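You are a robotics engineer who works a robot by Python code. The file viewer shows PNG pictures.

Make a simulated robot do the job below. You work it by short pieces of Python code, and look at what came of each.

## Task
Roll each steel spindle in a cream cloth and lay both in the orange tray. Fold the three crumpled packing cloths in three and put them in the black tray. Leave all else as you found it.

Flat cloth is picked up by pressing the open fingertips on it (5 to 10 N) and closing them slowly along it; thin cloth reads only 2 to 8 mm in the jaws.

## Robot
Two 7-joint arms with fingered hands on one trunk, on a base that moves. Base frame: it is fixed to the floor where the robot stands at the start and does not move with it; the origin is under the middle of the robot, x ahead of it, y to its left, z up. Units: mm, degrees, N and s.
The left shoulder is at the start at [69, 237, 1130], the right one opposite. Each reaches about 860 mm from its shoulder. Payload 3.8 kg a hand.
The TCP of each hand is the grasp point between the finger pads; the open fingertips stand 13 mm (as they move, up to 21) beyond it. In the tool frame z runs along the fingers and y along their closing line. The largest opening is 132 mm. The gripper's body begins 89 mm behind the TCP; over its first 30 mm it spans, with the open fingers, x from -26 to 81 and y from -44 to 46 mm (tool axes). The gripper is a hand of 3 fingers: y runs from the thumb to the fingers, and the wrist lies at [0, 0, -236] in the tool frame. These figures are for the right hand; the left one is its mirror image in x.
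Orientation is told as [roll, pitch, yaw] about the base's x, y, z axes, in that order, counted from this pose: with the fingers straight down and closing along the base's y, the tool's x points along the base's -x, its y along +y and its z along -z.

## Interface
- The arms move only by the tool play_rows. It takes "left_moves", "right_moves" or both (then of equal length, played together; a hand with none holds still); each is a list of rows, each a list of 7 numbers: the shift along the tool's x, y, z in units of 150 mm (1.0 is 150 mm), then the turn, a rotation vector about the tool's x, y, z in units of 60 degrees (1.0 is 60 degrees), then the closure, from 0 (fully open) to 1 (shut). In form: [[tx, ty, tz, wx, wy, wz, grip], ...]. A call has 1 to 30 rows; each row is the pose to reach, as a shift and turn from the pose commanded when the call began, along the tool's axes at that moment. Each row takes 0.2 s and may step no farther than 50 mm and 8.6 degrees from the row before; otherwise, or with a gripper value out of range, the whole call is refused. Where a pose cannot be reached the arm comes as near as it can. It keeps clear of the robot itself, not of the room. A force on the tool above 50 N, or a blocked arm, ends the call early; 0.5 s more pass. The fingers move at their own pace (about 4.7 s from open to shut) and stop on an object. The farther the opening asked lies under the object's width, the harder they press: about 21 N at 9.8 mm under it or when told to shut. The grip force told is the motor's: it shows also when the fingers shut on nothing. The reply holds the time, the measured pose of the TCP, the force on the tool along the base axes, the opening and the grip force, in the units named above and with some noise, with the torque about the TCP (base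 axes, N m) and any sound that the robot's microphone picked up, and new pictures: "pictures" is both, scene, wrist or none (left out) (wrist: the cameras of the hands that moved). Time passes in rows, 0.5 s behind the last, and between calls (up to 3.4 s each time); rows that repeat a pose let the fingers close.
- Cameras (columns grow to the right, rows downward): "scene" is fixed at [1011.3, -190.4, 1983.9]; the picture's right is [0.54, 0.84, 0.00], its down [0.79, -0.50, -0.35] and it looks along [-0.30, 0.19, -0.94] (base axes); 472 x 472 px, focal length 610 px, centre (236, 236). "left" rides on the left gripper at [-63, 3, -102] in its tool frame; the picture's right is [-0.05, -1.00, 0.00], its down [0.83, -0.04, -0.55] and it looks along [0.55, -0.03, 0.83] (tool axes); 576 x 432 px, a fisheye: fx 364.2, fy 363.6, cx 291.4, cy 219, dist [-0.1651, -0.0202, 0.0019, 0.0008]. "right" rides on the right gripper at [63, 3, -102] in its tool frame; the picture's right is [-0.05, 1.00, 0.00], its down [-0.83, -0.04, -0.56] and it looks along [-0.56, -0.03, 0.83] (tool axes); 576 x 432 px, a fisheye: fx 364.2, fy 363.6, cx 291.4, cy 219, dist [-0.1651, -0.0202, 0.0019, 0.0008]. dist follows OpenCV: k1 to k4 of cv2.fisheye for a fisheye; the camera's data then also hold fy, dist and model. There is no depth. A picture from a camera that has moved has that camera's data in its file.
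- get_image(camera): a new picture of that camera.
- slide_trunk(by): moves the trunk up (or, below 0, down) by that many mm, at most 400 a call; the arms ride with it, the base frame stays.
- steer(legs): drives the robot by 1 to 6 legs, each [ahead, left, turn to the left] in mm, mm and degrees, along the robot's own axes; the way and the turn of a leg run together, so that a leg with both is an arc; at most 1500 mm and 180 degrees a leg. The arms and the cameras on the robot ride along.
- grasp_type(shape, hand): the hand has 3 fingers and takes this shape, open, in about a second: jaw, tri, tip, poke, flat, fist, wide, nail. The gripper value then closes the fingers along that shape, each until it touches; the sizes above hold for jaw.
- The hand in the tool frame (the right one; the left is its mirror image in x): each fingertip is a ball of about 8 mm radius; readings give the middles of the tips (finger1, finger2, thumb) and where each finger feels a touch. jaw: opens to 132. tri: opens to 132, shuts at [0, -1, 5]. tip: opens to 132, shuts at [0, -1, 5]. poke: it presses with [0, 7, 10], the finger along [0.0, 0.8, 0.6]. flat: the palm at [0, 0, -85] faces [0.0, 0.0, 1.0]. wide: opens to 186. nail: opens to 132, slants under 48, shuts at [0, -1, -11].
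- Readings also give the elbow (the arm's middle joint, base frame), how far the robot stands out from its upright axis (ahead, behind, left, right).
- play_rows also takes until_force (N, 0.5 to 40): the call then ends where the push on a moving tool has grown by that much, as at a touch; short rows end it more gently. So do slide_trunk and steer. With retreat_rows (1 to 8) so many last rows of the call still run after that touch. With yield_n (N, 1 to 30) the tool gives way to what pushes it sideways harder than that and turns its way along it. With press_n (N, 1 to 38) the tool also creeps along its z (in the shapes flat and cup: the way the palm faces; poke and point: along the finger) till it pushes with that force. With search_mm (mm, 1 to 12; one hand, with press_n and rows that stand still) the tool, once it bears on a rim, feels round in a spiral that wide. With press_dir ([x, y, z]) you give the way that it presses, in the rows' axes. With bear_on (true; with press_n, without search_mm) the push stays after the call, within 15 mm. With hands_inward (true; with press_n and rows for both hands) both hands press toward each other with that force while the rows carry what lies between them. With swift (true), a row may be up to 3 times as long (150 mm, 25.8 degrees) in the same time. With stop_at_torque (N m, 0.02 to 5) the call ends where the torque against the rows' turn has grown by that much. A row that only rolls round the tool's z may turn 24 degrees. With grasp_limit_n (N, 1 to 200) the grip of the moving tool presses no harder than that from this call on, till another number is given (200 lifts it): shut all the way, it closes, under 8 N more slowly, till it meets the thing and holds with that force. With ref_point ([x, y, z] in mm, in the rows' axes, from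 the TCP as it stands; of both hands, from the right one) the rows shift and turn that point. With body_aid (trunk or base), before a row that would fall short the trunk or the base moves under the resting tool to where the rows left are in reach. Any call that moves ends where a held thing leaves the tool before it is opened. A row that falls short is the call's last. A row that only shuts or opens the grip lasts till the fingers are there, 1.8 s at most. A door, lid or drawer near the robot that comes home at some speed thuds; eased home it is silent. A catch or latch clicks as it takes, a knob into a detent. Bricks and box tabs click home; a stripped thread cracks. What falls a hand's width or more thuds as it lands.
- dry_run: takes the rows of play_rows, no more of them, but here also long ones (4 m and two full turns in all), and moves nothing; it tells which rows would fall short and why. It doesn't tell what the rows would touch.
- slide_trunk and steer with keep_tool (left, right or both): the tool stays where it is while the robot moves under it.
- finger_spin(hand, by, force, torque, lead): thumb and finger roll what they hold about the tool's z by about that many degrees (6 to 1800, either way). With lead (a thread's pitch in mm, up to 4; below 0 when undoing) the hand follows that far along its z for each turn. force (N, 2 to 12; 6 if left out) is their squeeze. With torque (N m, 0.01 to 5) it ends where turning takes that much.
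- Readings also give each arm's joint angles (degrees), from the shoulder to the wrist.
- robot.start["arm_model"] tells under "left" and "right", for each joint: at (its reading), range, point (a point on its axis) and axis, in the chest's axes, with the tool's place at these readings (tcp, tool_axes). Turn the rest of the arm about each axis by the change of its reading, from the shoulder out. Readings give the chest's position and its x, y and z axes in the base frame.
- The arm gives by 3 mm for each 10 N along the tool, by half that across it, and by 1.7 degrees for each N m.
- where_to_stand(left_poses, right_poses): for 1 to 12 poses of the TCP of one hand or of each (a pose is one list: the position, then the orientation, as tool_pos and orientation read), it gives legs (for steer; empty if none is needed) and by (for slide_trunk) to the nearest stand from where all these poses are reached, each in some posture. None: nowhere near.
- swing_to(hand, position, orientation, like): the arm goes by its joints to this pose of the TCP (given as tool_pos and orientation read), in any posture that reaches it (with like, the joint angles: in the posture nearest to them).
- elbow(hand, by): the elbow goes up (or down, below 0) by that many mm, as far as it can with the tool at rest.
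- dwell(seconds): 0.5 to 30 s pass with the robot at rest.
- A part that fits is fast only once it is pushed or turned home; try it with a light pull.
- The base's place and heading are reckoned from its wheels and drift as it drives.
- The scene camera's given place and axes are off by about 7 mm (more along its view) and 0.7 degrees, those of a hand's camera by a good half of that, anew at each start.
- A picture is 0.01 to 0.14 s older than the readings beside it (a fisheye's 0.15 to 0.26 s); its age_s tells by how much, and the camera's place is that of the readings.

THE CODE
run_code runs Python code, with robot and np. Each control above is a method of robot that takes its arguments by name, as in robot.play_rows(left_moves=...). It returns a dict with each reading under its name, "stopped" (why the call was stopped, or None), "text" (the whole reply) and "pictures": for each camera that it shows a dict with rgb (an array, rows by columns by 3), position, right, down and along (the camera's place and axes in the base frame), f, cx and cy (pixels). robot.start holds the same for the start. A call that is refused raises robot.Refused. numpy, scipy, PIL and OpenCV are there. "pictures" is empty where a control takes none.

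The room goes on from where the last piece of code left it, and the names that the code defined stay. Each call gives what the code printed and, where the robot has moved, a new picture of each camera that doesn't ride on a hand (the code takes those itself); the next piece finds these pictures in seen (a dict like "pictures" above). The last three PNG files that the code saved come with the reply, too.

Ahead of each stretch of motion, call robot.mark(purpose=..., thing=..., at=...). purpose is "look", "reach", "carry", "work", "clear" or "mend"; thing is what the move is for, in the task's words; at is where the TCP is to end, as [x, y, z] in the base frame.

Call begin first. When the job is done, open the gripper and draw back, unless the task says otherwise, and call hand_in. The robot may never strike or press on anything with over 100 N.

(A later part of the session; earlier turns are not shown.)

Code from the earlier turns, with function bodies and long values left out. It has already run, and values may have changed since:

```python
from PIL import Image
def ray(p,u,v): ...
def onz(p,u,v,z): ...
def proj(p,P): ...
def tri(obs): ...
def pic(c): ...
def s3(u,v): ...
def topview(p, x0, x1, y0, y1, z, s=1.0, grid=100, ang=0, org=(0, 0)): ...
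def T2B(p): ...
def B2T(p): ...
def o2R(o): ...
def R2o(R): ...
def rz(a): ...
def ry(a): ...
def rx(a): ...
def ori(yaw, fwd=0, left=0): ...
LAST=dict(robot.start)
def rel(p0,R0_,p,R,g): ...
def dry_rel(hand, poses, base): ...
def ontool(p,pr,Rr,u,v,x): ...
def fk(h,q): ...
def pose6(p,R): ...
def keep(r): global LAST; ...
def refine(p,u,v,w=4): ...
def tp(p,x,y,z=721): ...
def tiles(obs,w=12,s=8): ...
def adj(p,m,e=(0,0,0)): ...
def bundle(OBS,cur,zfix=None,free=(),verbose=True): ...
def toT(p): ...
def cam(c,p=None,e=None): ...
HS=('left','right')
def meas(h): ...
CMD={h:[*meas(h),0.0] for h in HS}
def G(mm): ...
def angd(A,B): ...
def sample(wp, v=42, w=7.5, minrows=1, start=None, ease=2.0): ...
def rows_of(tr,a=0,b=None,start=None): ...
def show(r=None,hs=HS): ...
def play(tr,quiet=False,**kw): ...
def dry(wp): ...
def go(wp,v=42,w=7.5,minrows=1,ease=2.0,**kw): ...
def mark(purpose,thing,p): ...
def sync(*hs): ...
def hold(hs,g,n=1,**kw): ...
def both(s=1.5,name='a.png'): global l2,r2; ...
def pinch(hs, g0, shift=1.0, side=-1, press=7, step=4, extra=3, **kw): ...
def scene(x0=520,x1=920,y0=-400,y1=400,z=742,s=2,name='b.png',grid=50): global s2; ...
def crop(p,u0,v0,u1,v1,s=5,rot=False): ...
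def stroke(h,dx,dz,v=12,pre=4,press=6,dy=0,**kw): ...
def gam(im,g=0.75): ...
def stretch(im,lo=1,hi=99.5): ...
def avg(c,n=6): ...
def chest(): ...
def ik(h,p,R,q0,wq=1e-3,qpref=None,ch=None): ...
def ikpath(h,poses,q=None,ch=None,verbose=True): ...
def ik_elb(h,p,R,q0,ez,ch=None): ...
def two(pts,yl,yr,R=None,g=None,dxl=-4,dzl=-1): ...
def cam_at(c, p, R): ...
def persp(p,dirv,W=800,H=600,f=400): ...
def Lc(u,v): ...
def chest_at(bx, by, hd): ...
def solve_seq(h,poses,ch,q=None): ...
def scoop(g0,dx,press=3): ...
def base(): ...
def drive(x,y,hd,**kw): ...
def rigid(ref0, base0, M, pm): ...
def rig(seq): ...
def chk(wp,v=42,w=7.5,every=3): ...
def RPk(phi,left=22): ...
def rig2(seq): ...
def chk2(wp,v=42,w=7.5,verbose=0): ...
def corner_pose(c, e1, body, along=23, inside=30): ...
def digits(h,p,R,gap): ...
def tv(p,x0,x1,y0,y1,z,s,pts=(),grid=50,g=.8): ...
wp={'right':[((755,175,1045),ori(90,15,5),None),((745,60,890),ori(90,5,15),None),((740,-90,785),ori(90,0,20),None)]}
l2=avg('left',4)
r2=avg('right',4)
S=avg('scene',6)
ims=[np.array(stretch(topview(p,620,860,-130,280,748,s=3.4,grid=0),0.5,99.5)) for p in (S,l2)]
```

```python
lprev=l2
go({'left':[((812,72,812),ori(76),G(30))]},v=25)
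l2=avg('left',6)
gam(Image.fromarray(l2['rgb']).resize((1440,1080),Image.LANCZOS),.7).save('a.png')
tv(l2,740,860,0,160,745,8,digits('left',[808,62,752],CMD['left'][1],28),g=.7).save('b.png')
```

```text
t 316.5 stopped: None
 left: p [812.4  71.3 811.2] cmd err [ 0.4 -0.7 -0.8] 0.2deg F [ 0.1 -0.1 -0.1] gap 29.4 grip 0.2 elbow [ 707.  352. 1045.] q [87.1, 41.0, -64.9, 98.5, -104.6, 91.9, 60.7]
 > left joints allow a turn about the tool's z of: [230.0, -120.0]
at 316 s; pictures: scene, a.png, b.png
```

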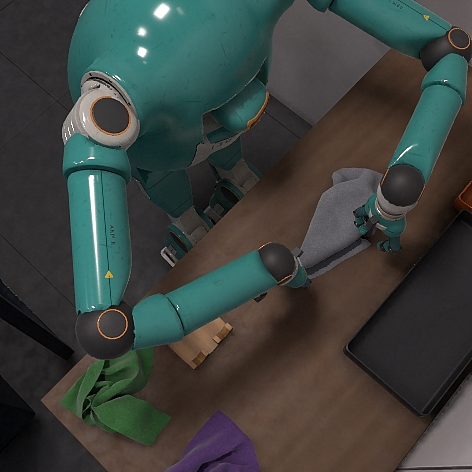

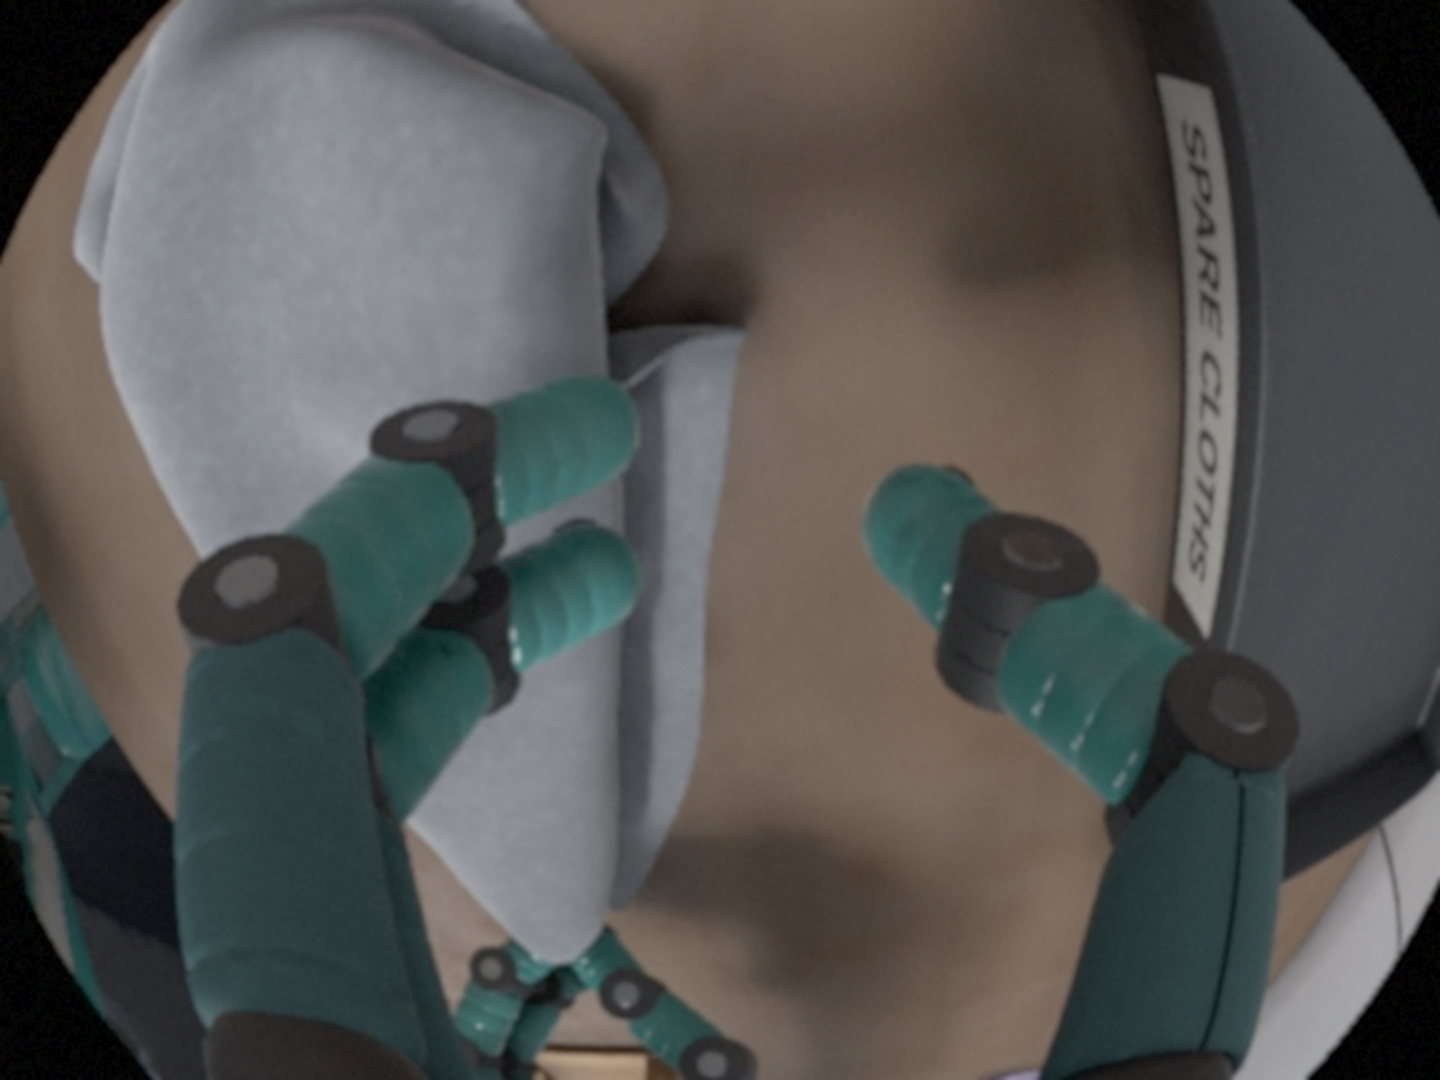

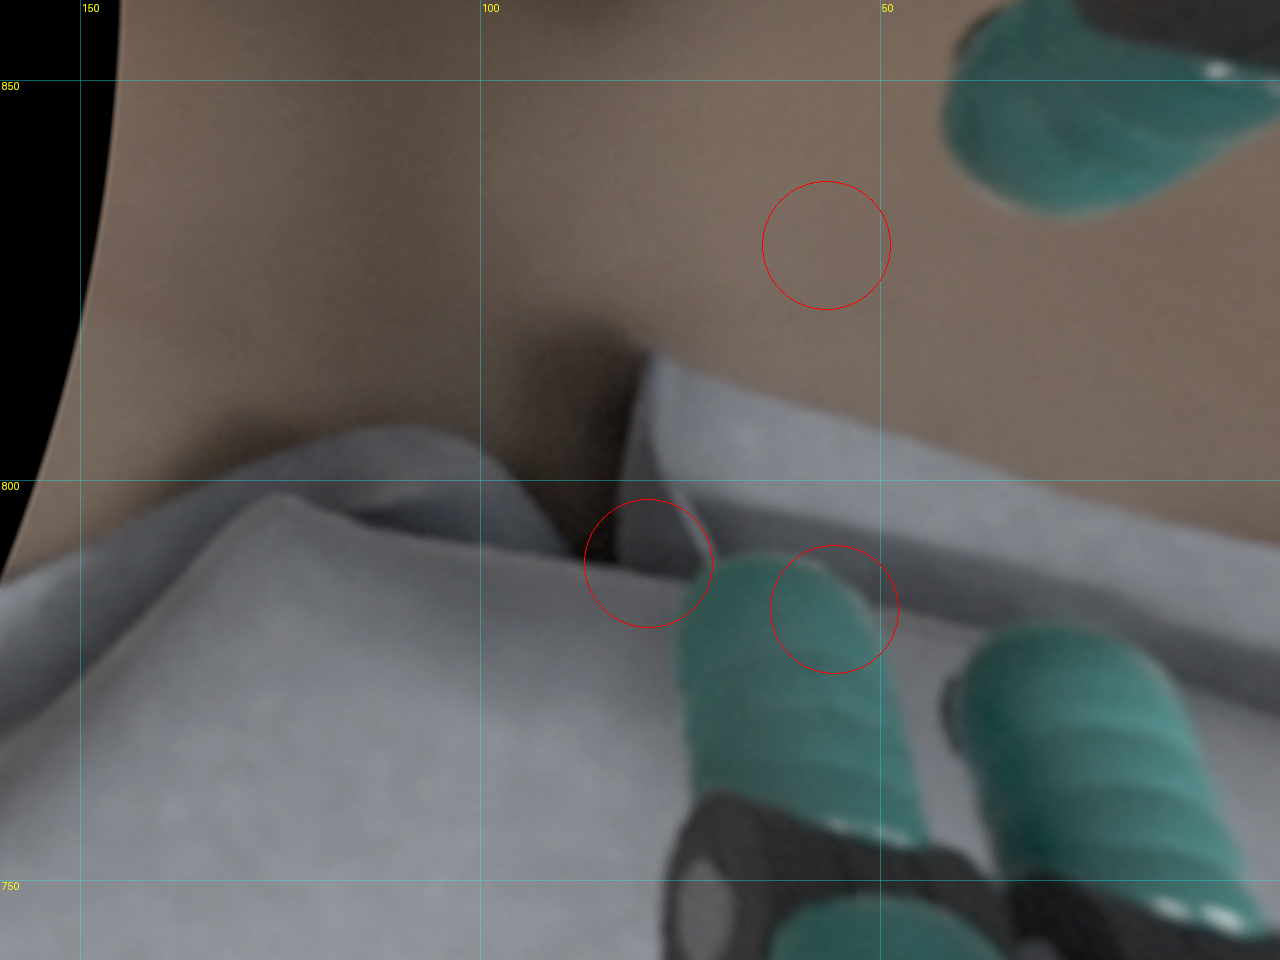

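```python
mark('reach','gray packing cloth (opposite corner)',(737,201,753))
go({'left':[((775,140,822),ori(50),G(42)),((737,201,808),ori(22),None)]},v=30)
l2=avg('left',6)
gam(Image.fromarray(l2['rgb']).resize((1152,864),Image.LANCZOS),.7).save('a.png')
tv(l2,660,820,110,270,742,6,digits('left',[737,201,752],CMD['left'][1],42),g=.7).save('b.png')
```

```text
t 318.7 stopped: None
 left: p [736.6 200.9 807.4] cmd err [-0.4 -0.1 -0.6] 0.2deg F [ 0.3 -0.4 -0.1] gap 40.9 grip 0.1 elbow [ 635.  480. 1079.] q [78.8, 67.0, -66.2, 124.1, -102.6, 84.7, 7.9]
 > left joints allow a turn about the tool's z of: [180.0, -170.0]
at 319 s; pictures: scene, a.png, b.png
```

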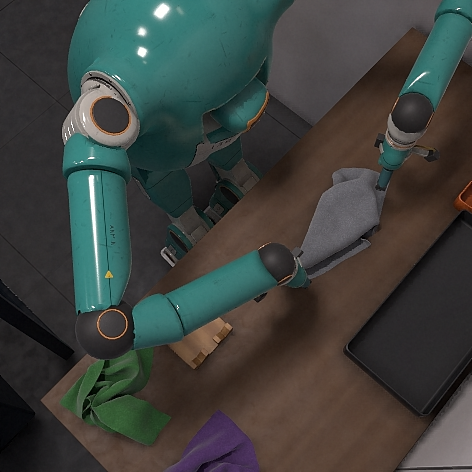

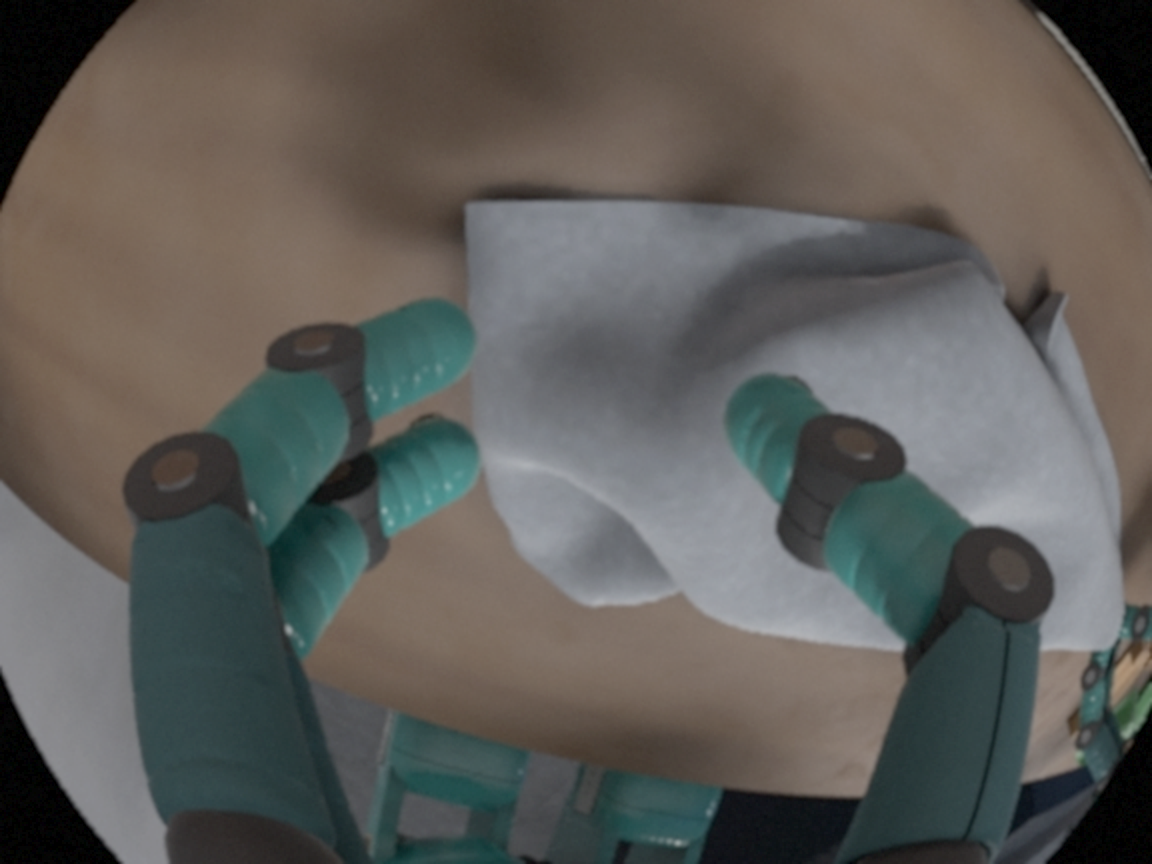

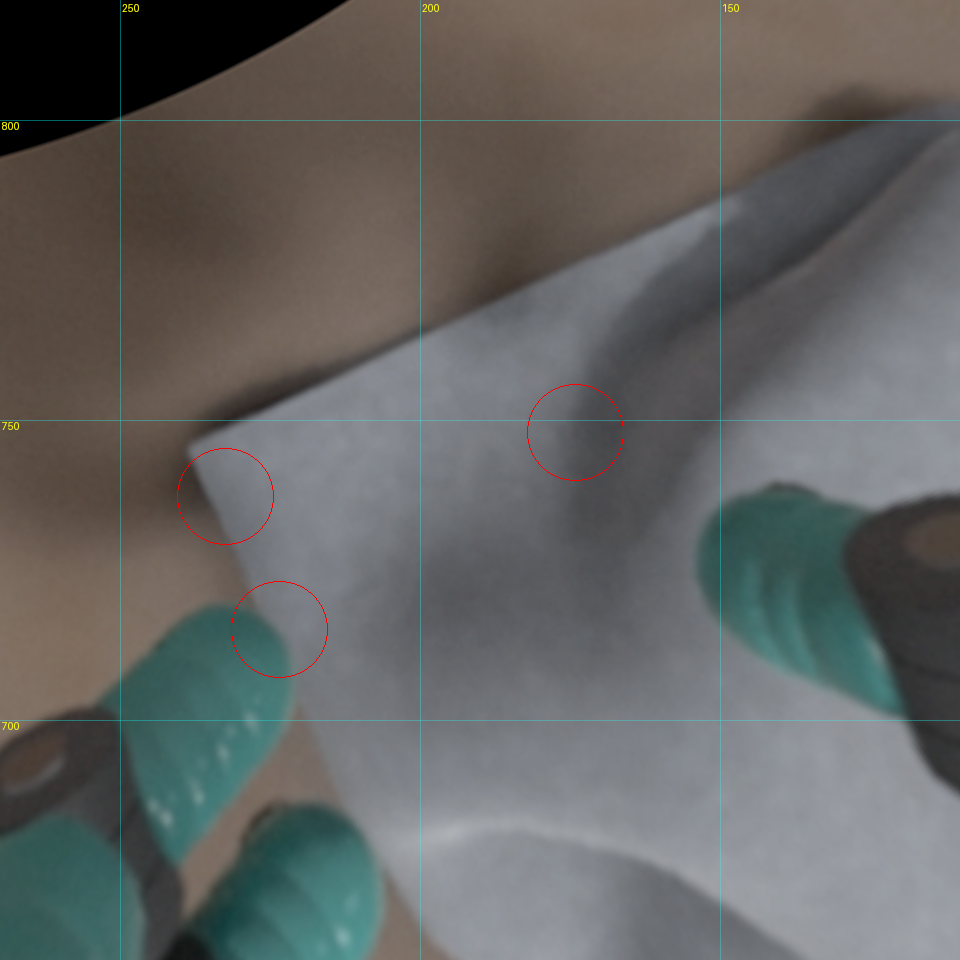

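```python
go({'left':[((734,195,770),None,G(45)),((734,195,754),None,None)]},v=[16,8],quiet=True)
hold('left',None,3,press_n=7,quiet=True)
lA=cam('left');print(LAST['left_fingertips'],meas('left')[0].round(1),LAST['left_contact_force'])
pinch(['left'],45,shift=0.6,side=-1,press=7)
print(LAST['left_fingertips'])
l2=avg('left',4)
gam(Image.fromarray(np.hstack([lA['rgb'][60:340,130:450],l2['rgb'][60:340,130:450]])).resize((1728,756),Image.LANCZOS),.7).save('a.png')
```

```text
[[-11.9, 30.3, 5.1], [11.4, 31.7, 4.5], [0.3, -31.0, 3.9]] [734.5 193.9 753.4] [-0.1, 0.1, 6.5]
t 324.2 stopped: None
 left: p [739.7 182.8 751.7] cmd err [ 0.1  1.4 -1.7] 0.4deg F [-1.1  1.6  7.5] gap 10.1 grip 21.5 elbow [ 643.  460. 1041.] q [74.9, 60.4, -69.7, 118.7, -110.2, 81.8, 8.5]
 > left joints allow a turn about the tool's z of: [180.0, -180.0]
[[-11.4, 9.2, 3.7], [12.4, 8.6, 3.3], [0.1, -6.4, 0.4]]
at 324 s; pictures: scene, a.png
```

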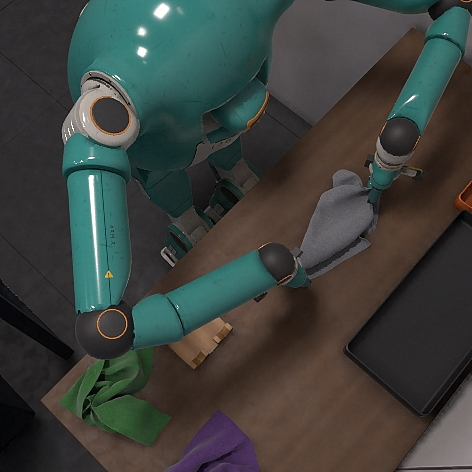

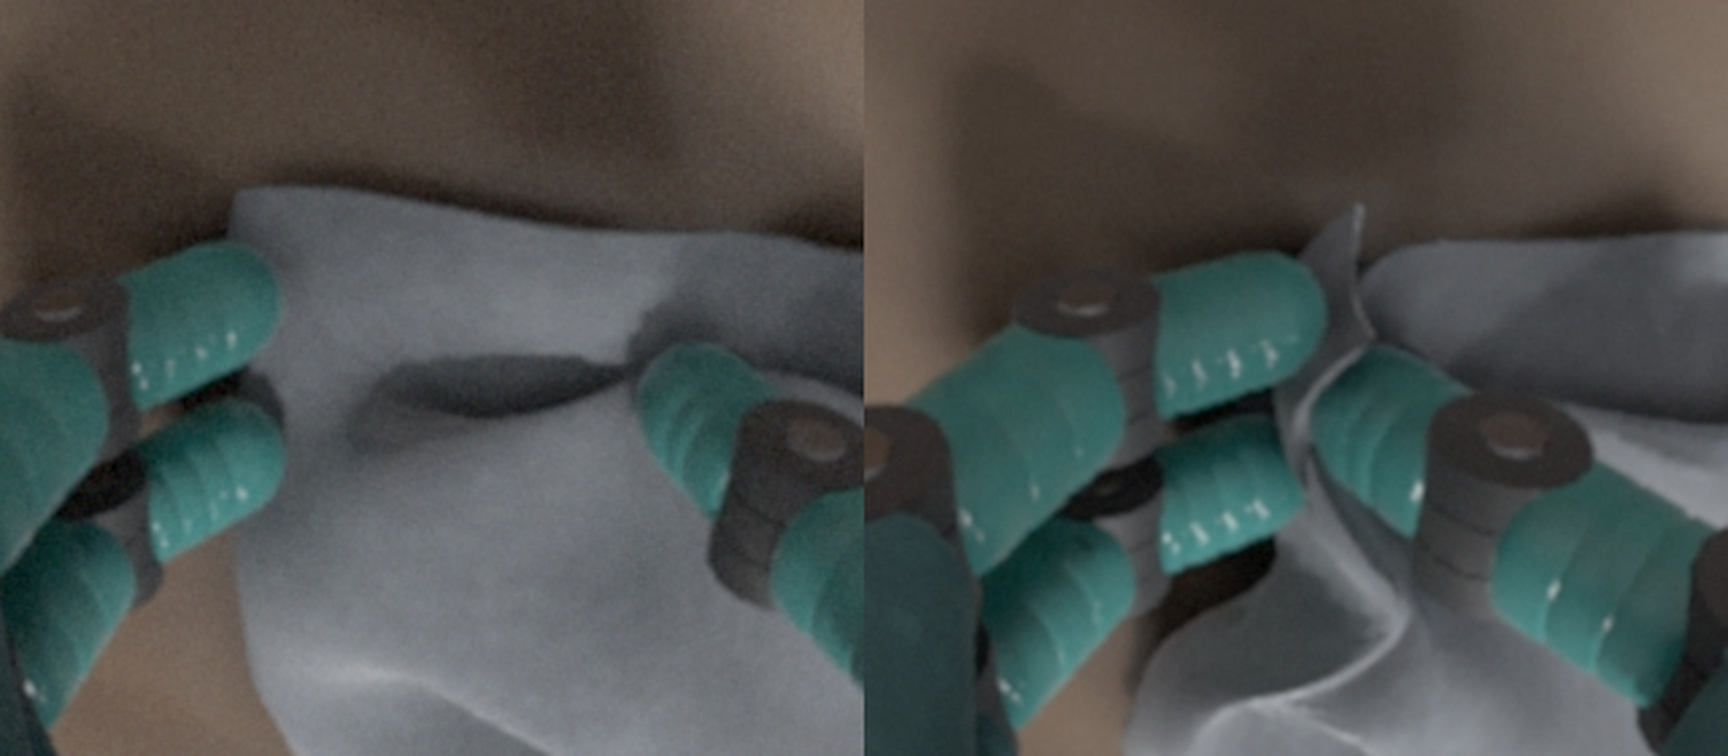

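```python
mark('work','gray packing cloth (spread it)',(830,183,775))
wp={'left':[((730,183,820),None,None),((675,180,965),None,None)],
    'right':[((730,-90,828),None,None),((675,-95,965),ori(90,0,15),None)]}
o=chk2(wp,v=25)
go(wp,v=[16,25],ease=3)
both()
S=avg('scene',4)
stretch(Image.fromarray(S['rgb'][60:330,200:470]).resize((1080,1080),Image.LANCZOS),.5,99.7).save('b.png')
```

```text
left 10 rows; maxerr 0.0 at 8 margins [ 75.  76.  78.   7.  55.  18. 150.] elbow min [ 644.  462. 1048.] max [ 646.  474. 1158.] q end [ 95.  71. -53. 137. -77.  97.  22.]
right 10 rows; maxerr 0.0 at 8 margins [64. 72. 67.  8. 59. 42. 64.] elbow min [ 619. -450. 1097.] max [ 637. -439. 1198.] q end [106.  75. -69. 136. 105. -73. -96.]
t 327.2 stopped: None
 left: p [675.  180.5 962. ] cmd err [ 0.   0.5 -3. ] 0.5deg F [ 0.1 -0.2 -0.1] gap 7.3 grip 20.9 elbow [ 644.  475. 1155.] q [94.4, 71.0, -52.8, 136.8, -77.4, 97.2, 21.4]
 right: p [674.4 -95.3 961.9] cmd err [-0.6 -0.3 -3.1] 0.2deg F [-0.3  0.2  0.3] gap 0.0 grip 21.2 elbow [ 620. -451. 1195.] q [105.3, 75.2, -68.5, 136.6, 104.3, -72.7, -95.6]
 > left joints allow a turn about the tool's z of: [190.0, -150.0]
 > right joints allow a turn about the tool's z of: [270.0, -80.0]
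at 328 s; pictures: scene, a.png, b.png
```

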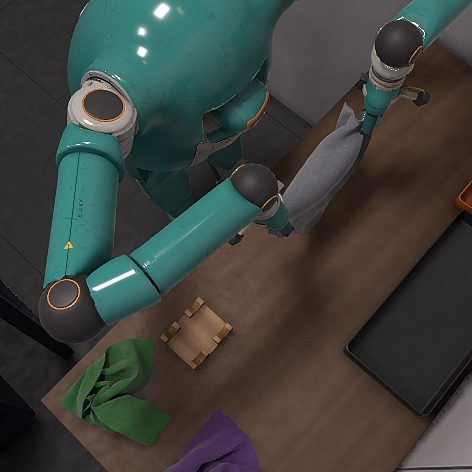

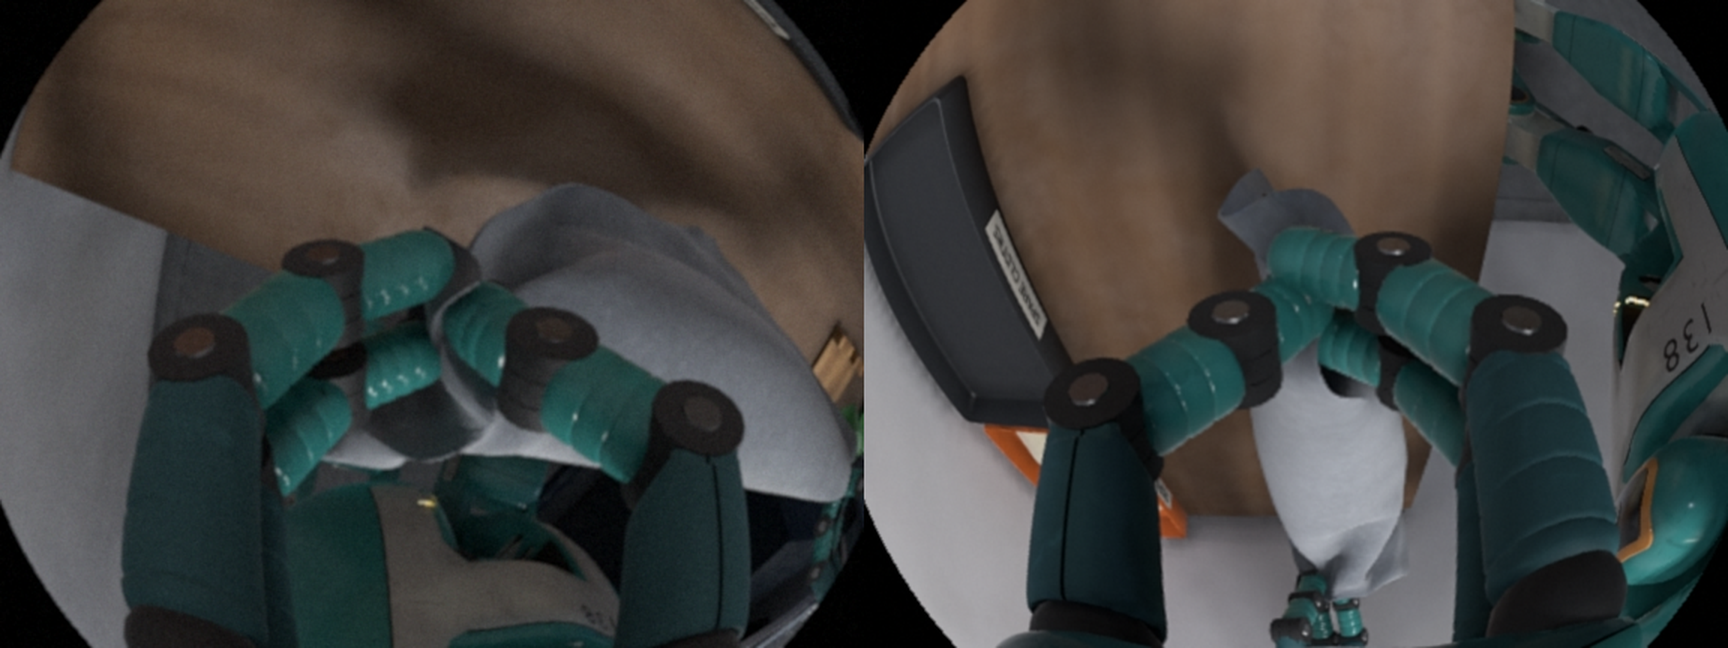

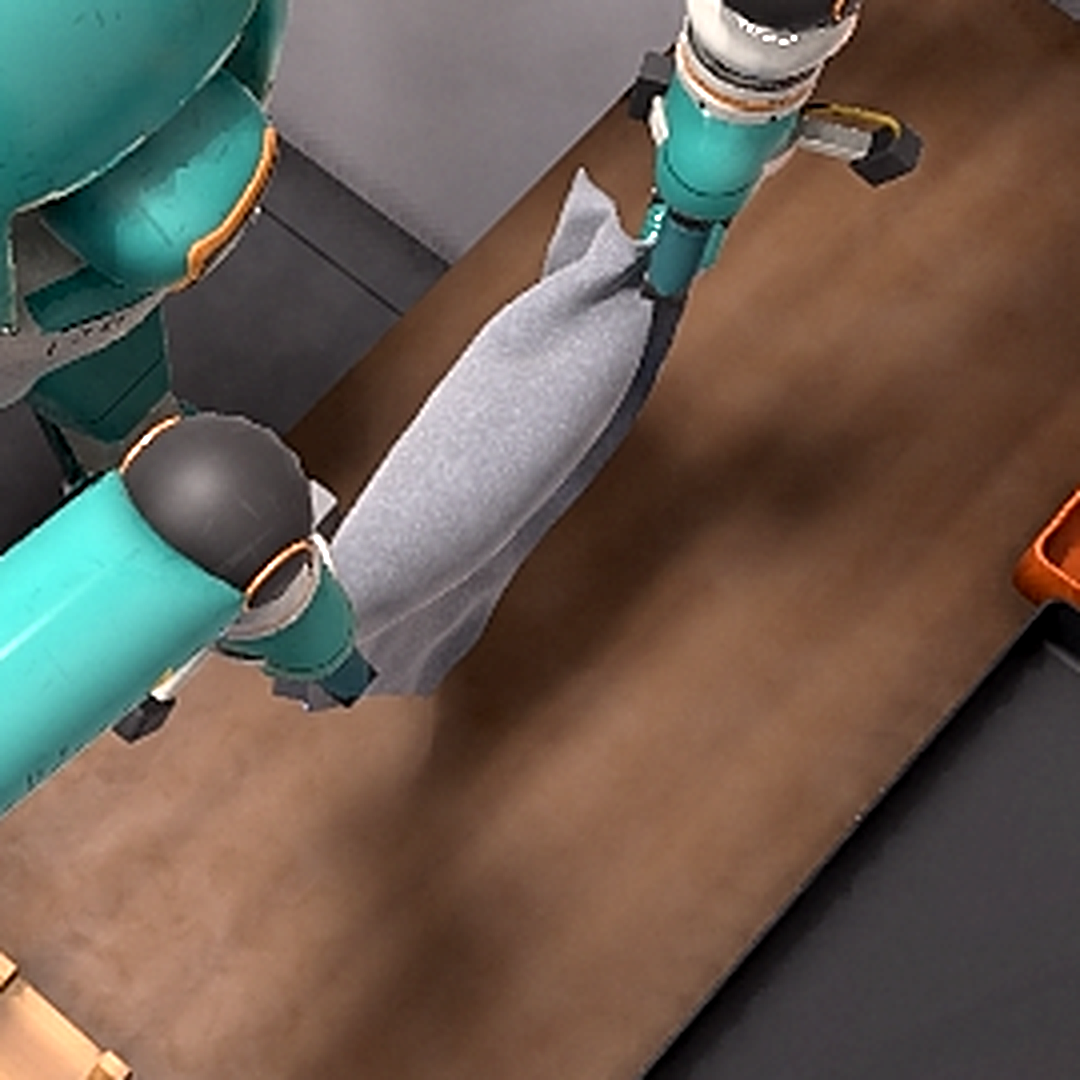

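```python
print(tri([(S,345.8,102.5),(r2,362.7,383)]))
wp={'left':[((690,182,915),None,None),((845,185,772),None,None)],
    'right':[((690,-97,915),None,None),((845,-97,776),None,None)]}
o=chk2(wp,v=25)
go(wp,v=[20,22],ease=3)
both()
scene(540,940,-200,350,z=745,s=2.6)
```

```text
(array([615.3, 196.8, 955. ]), [2.3, 2.3])
left 12 rows; maxerr 0.0 at 10 margins [ 77.  76.  79.   7.  61.  18. 150.] elbow min [ 644.  425. 1053.] max [ 673.  476. 1150.] q end [  82.   55.  -68.   96. -103.   83.   -8.]
right 12 rows; maxerr 0.0 at 10 margins [66. 72. 67.  8. 61. 43. 48.] elbow min [ 621. -450. 1085.] max [ 673. -390. 1191.] q end [  90.   55.  -79.   94.   91.  -62. -124.]
t 331.8 stopped: None
 left: p [844.9 183.4 769.5] cmd err [-0.1 -1.6 -2.5] 0.7deg F [-0.  -0.4  0. ] gap 7.3 grip 21.2 elbow [ 673.  425. 1050.] q [81.3, 54.3, -67.2, 96.0, -103.4, 82.7, -8.4]
 right: p [844.2 -97.5 772.7] cmd err [-0.8 -0.5 -3.3] 0.2deg F [-0.6  0.2  0.5] gap 0.0 grip 20.9 elbow [ 673. -390. 1084.] q [89.8, 54.9, -79.9, 94.3, 91.0, -62.0, -124.2]
 > left joints allow a turn about the tool's z of: [160.0, -200.0]
 > right joints allow a turn about the tool's z of: [290.0, -40.0]
at 332 s; pictures: scene, a.png, b.png
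```

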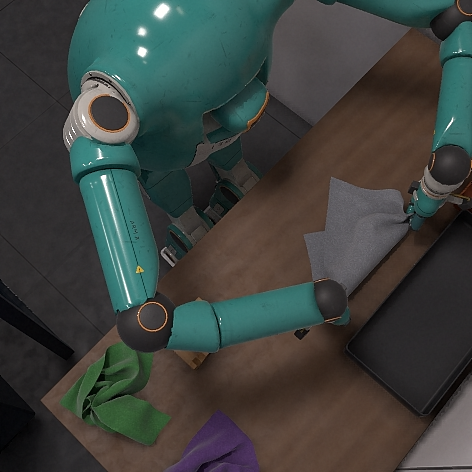

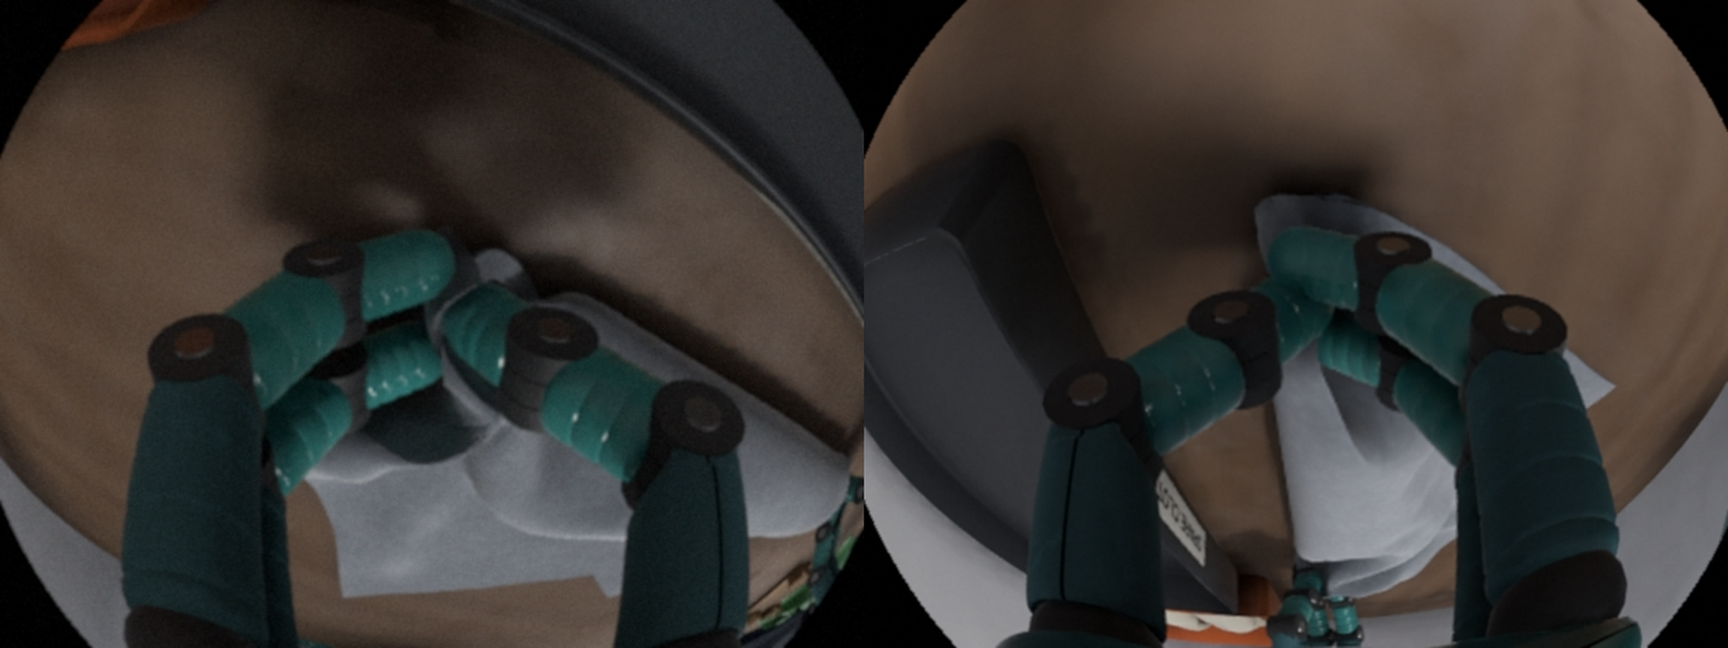

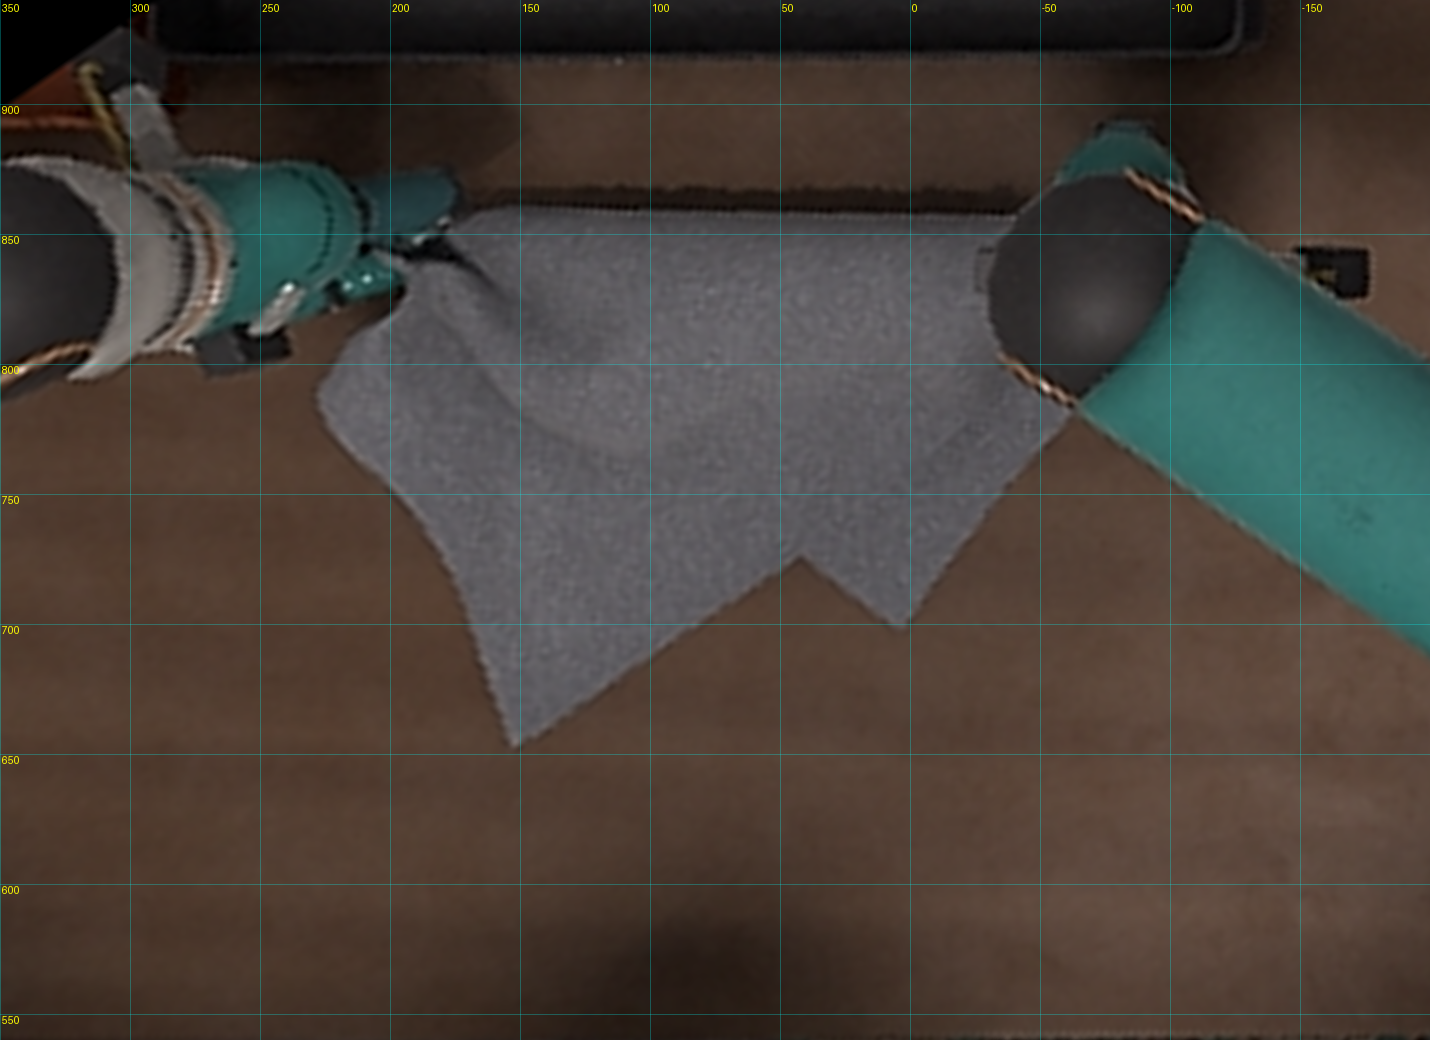

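```python
mark('reach','gray packing cloth (neighbouring corner)',(698,127,755))
hold('right',G(46),5,quiet=True)
wp={'right':[((840,-100,805),None,None),((770,10,825),ori(58,0,6),None),((698,125,805),ori(25),None)]}
o=chk2(wp,v=35)
go(wp,v=[18,38,38])
r2=avg('right',4)
gam(Image.fromarray(r2['rgb']).resize((1152,864),Image.LANCZOS),.8).save('a.png')
tv(r2,620,780,50,210,742,6,digits('right',[698,125,755],CMD['right'][1],46),g=.8).save('b.png')
```

```text
right 11 rows; maxerr 0.0 at 2 margins [65. 40. 63. 39. 72. 34. 49.] elbow min [ 672. -396. 1093.] max [ 725. -169. 1113.] q end [105.  17. -84.  95.  83. -81. -15.]
t 336.3 stopped: None
 right: p [696.7 124.3 801.6] cmd err [-1.3 -0.7 -3.4] 0.1deg F [-0.3  0.1 -0.1] gap 45.5 grip 0.0 elbow [ 720. -169. 1092.] q [105.1, 17.0, -84.3, 95.3, 82.7, -80.4, -14.8]
 > right joints allow a turn about the tool's z of: [190.0, -150.0]
at 336 s; pictures: scene, a.png, b.png
```

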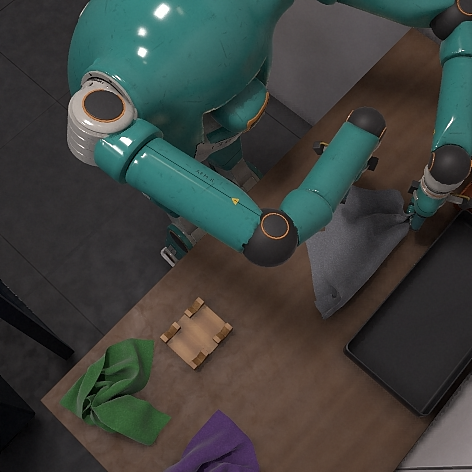

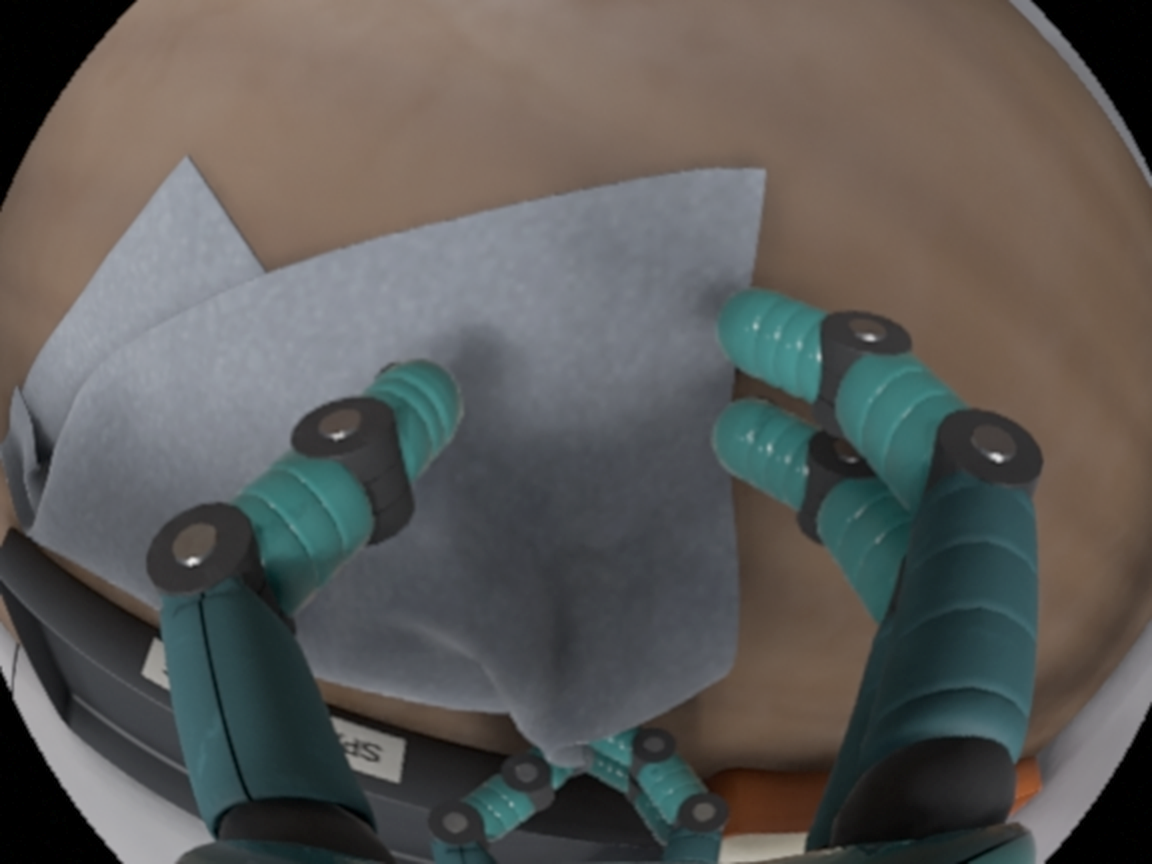

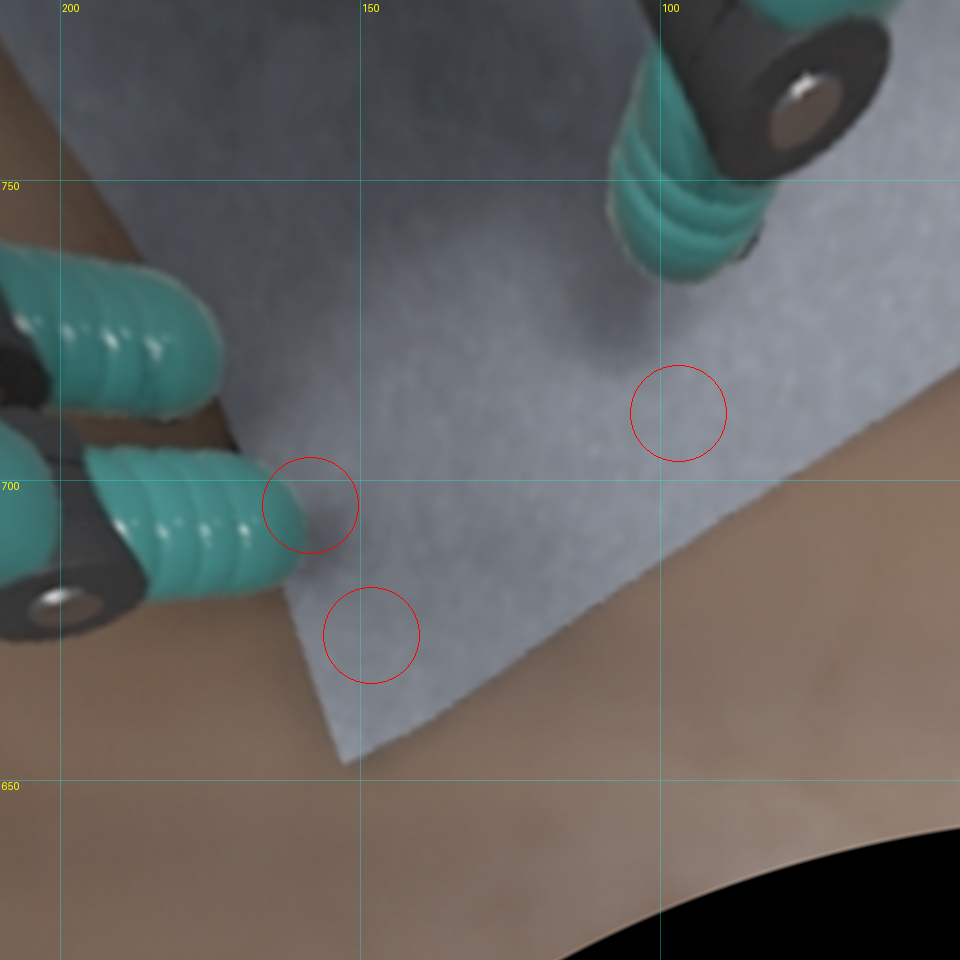

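```python
go({'right':[((697,129,775),ori(22),G(45)),((697,129,759),None,None)]},v=[16,8],quiet=True)
hold('right',None,3,press_n=7,quiet=True)
rA=cam('right');print(LAST['right_fingertips'],meas('right')[0].round(1),LAST['right_contact_force'])
pinch(['right'],45,shift=0.6,side=-1,press=7)
print(LAST['right_fingertips'])
r2=avg('right',4)
gam(Image.fromarray(np.hstack([rA['rgb'][60:340,130:450],r2['rgb'][60:340,130:450]])).resize((1728,756),Image.LANCZOS),.7).save('a.png')
```

```text
[[11.7, 29.8, 4.8], [-12.5, 29.3, 5.5], [-0.5, -32.2, 3.9]] [696.  128.9 755.6] [-0.8, -0.1, 6.8]
t 341.6 stopped: None
 right: p [700.5 117.5 752.8] cmd err [-0.5  1.1 -2.8] 0.2deg F [-1.   2.2  7.5] gap 11.2 grip 21.0 elbow [ 715. -174. 1061.] q [100.2, 16.3, -87.5, 92.7, 78.0, -77.0, -13.5]
 > right joints allow a turn about the tool's z of: [210.0, -160.0]
[[12.3, 8.8, 3.7], [-11.7, 8.8, 3.1], [-0.5, -7.3, 0.0]]
at 342 s; pictures: scene, a.png
```

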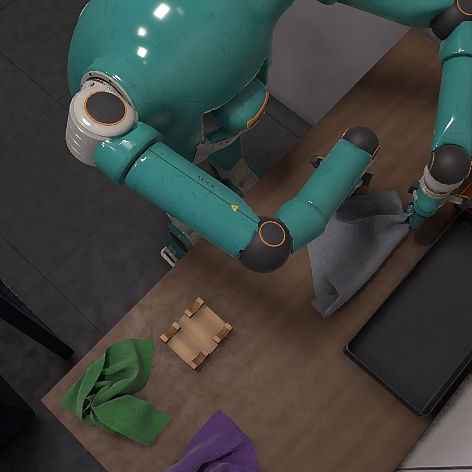

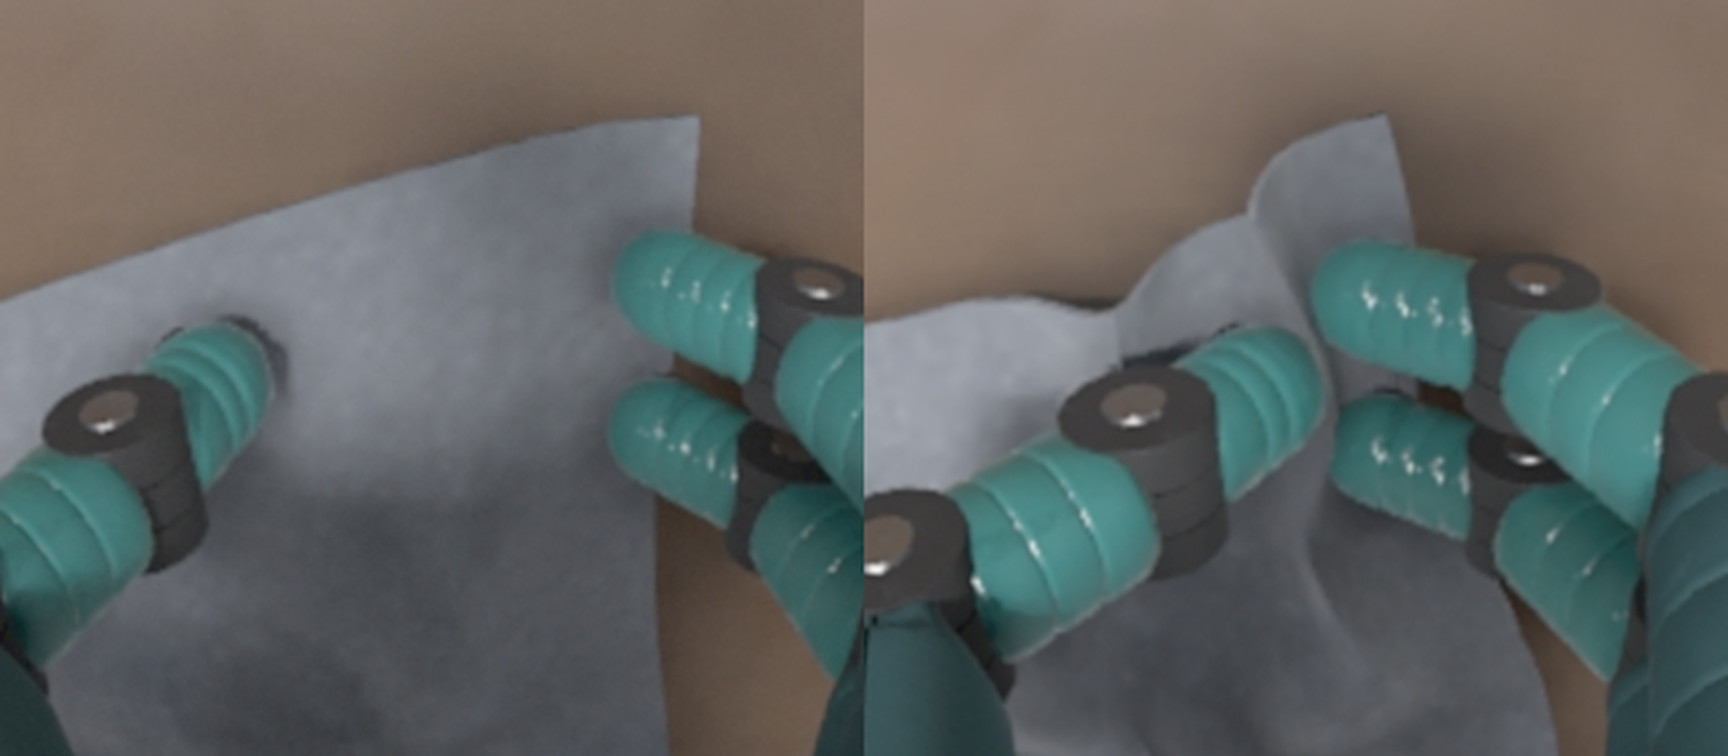

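```python
def pair(c,yaw,half,fwd=0,gl=None,gr=None,dxl=-3,dzl=-2):
    # both hands on one edge: c its middle, yaw its direction from right to left (90: along y)
    d=np.array([np.cos(np.radians(yaw)),np.sin(np.radians(yaw)),0]);c=np.array(c,float)
    return {'left':(c+d*half+[dxl,0,dzl],ori(yaw,fwd),gl),'right':(c-d*half,ori(yaw,fwd),gr)}
def pairs(l):
    ps=[pair(*x) for x in l];return {h:[p[h] for p in ps] for h in HS}
wp=pairs([((775,148,815),24,80,0),((760,110,960),50,81,6),((715,68,1100),90,82,18)])
o=chk2(wp,v=25,verbose=3)
dry(wp)
```

```text
left 17 rows; maxerr 0.0 at 15 margins [55. 78. 80. 13. 61.  9. 78.] elbow min [ 659.  425. 1055.] max [ 676.  449. 1232.] q end [115.  67. -48. 131. -74. 106.  94.]
    0 [845. 184. 779.] [  82.   55.  -67.   97. -103.   84.   -7.] [ 674.  425. 1055.] 0.0
    3 [844. 179. 832.] [ 86.  57. -64. 101. -99.  88.   0.] [ 676.  430. 1079.] 0.0
    6 [829. 176. 900.] [ 90.  61. -60. 108. -95.  93.  17.] [ 673.  440. 1111.] 0.0
    9 [805. 171. 968.] [ 96.  64. -55. 115. -90.  98.  36.] [ 670.  445. 1144.] 0.0
    12 [ 770.  163. 1030.] [103.  67. -51. 123. -84. 102.  61.] [ 663.  449. 1179.] 0.0
    15 [ 721.  152. 1088.] [113.  67. -48. 130. -76. 106.  89.] [ 659.  438. 1224.] 0.0
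right 17 rows; maxerr 0.0 at 15 margins [44. 40. 60. 25. 62. 12. 93.] elbow min [ 687. -303. 1069.] max [ 726. -174. 1265.] q end [ 126.   48.  -60.  119.  102. -103.  -79.]
    0 [701. 117. 765.] [101.  17. -87.  94.  79. -78. -14.] [ 717. -174. 1069.] 0.0
    3 [703. 112. 838.] [108.  21. -81.  99.  85. -83. -17.] [ 724. -183. 1113.] 0.0
    6 [705.  79. 906.] [113.  28. -77. 108.  90. -88. -27.] [ 725. -216. 1157.] 0.0
    9 [708.  43. 970.] [117.  36. -71. 114.  95. -92. -40.] [ 718. -252. 1197.] 0.0
    12 [ 711.   16. 1032.] [122.  42. -66. 117.  99. -98. -57.] [ 706. -274. 1233.] 0.0
    15 [ 714.  -10. 1090.] [ 126.   47.  -61.  119.  102. -102.  -76.] [ 690. -299. 1261.] 0.0
DRY: ['every row is in reach']
at 342 s; pictures: scene
```

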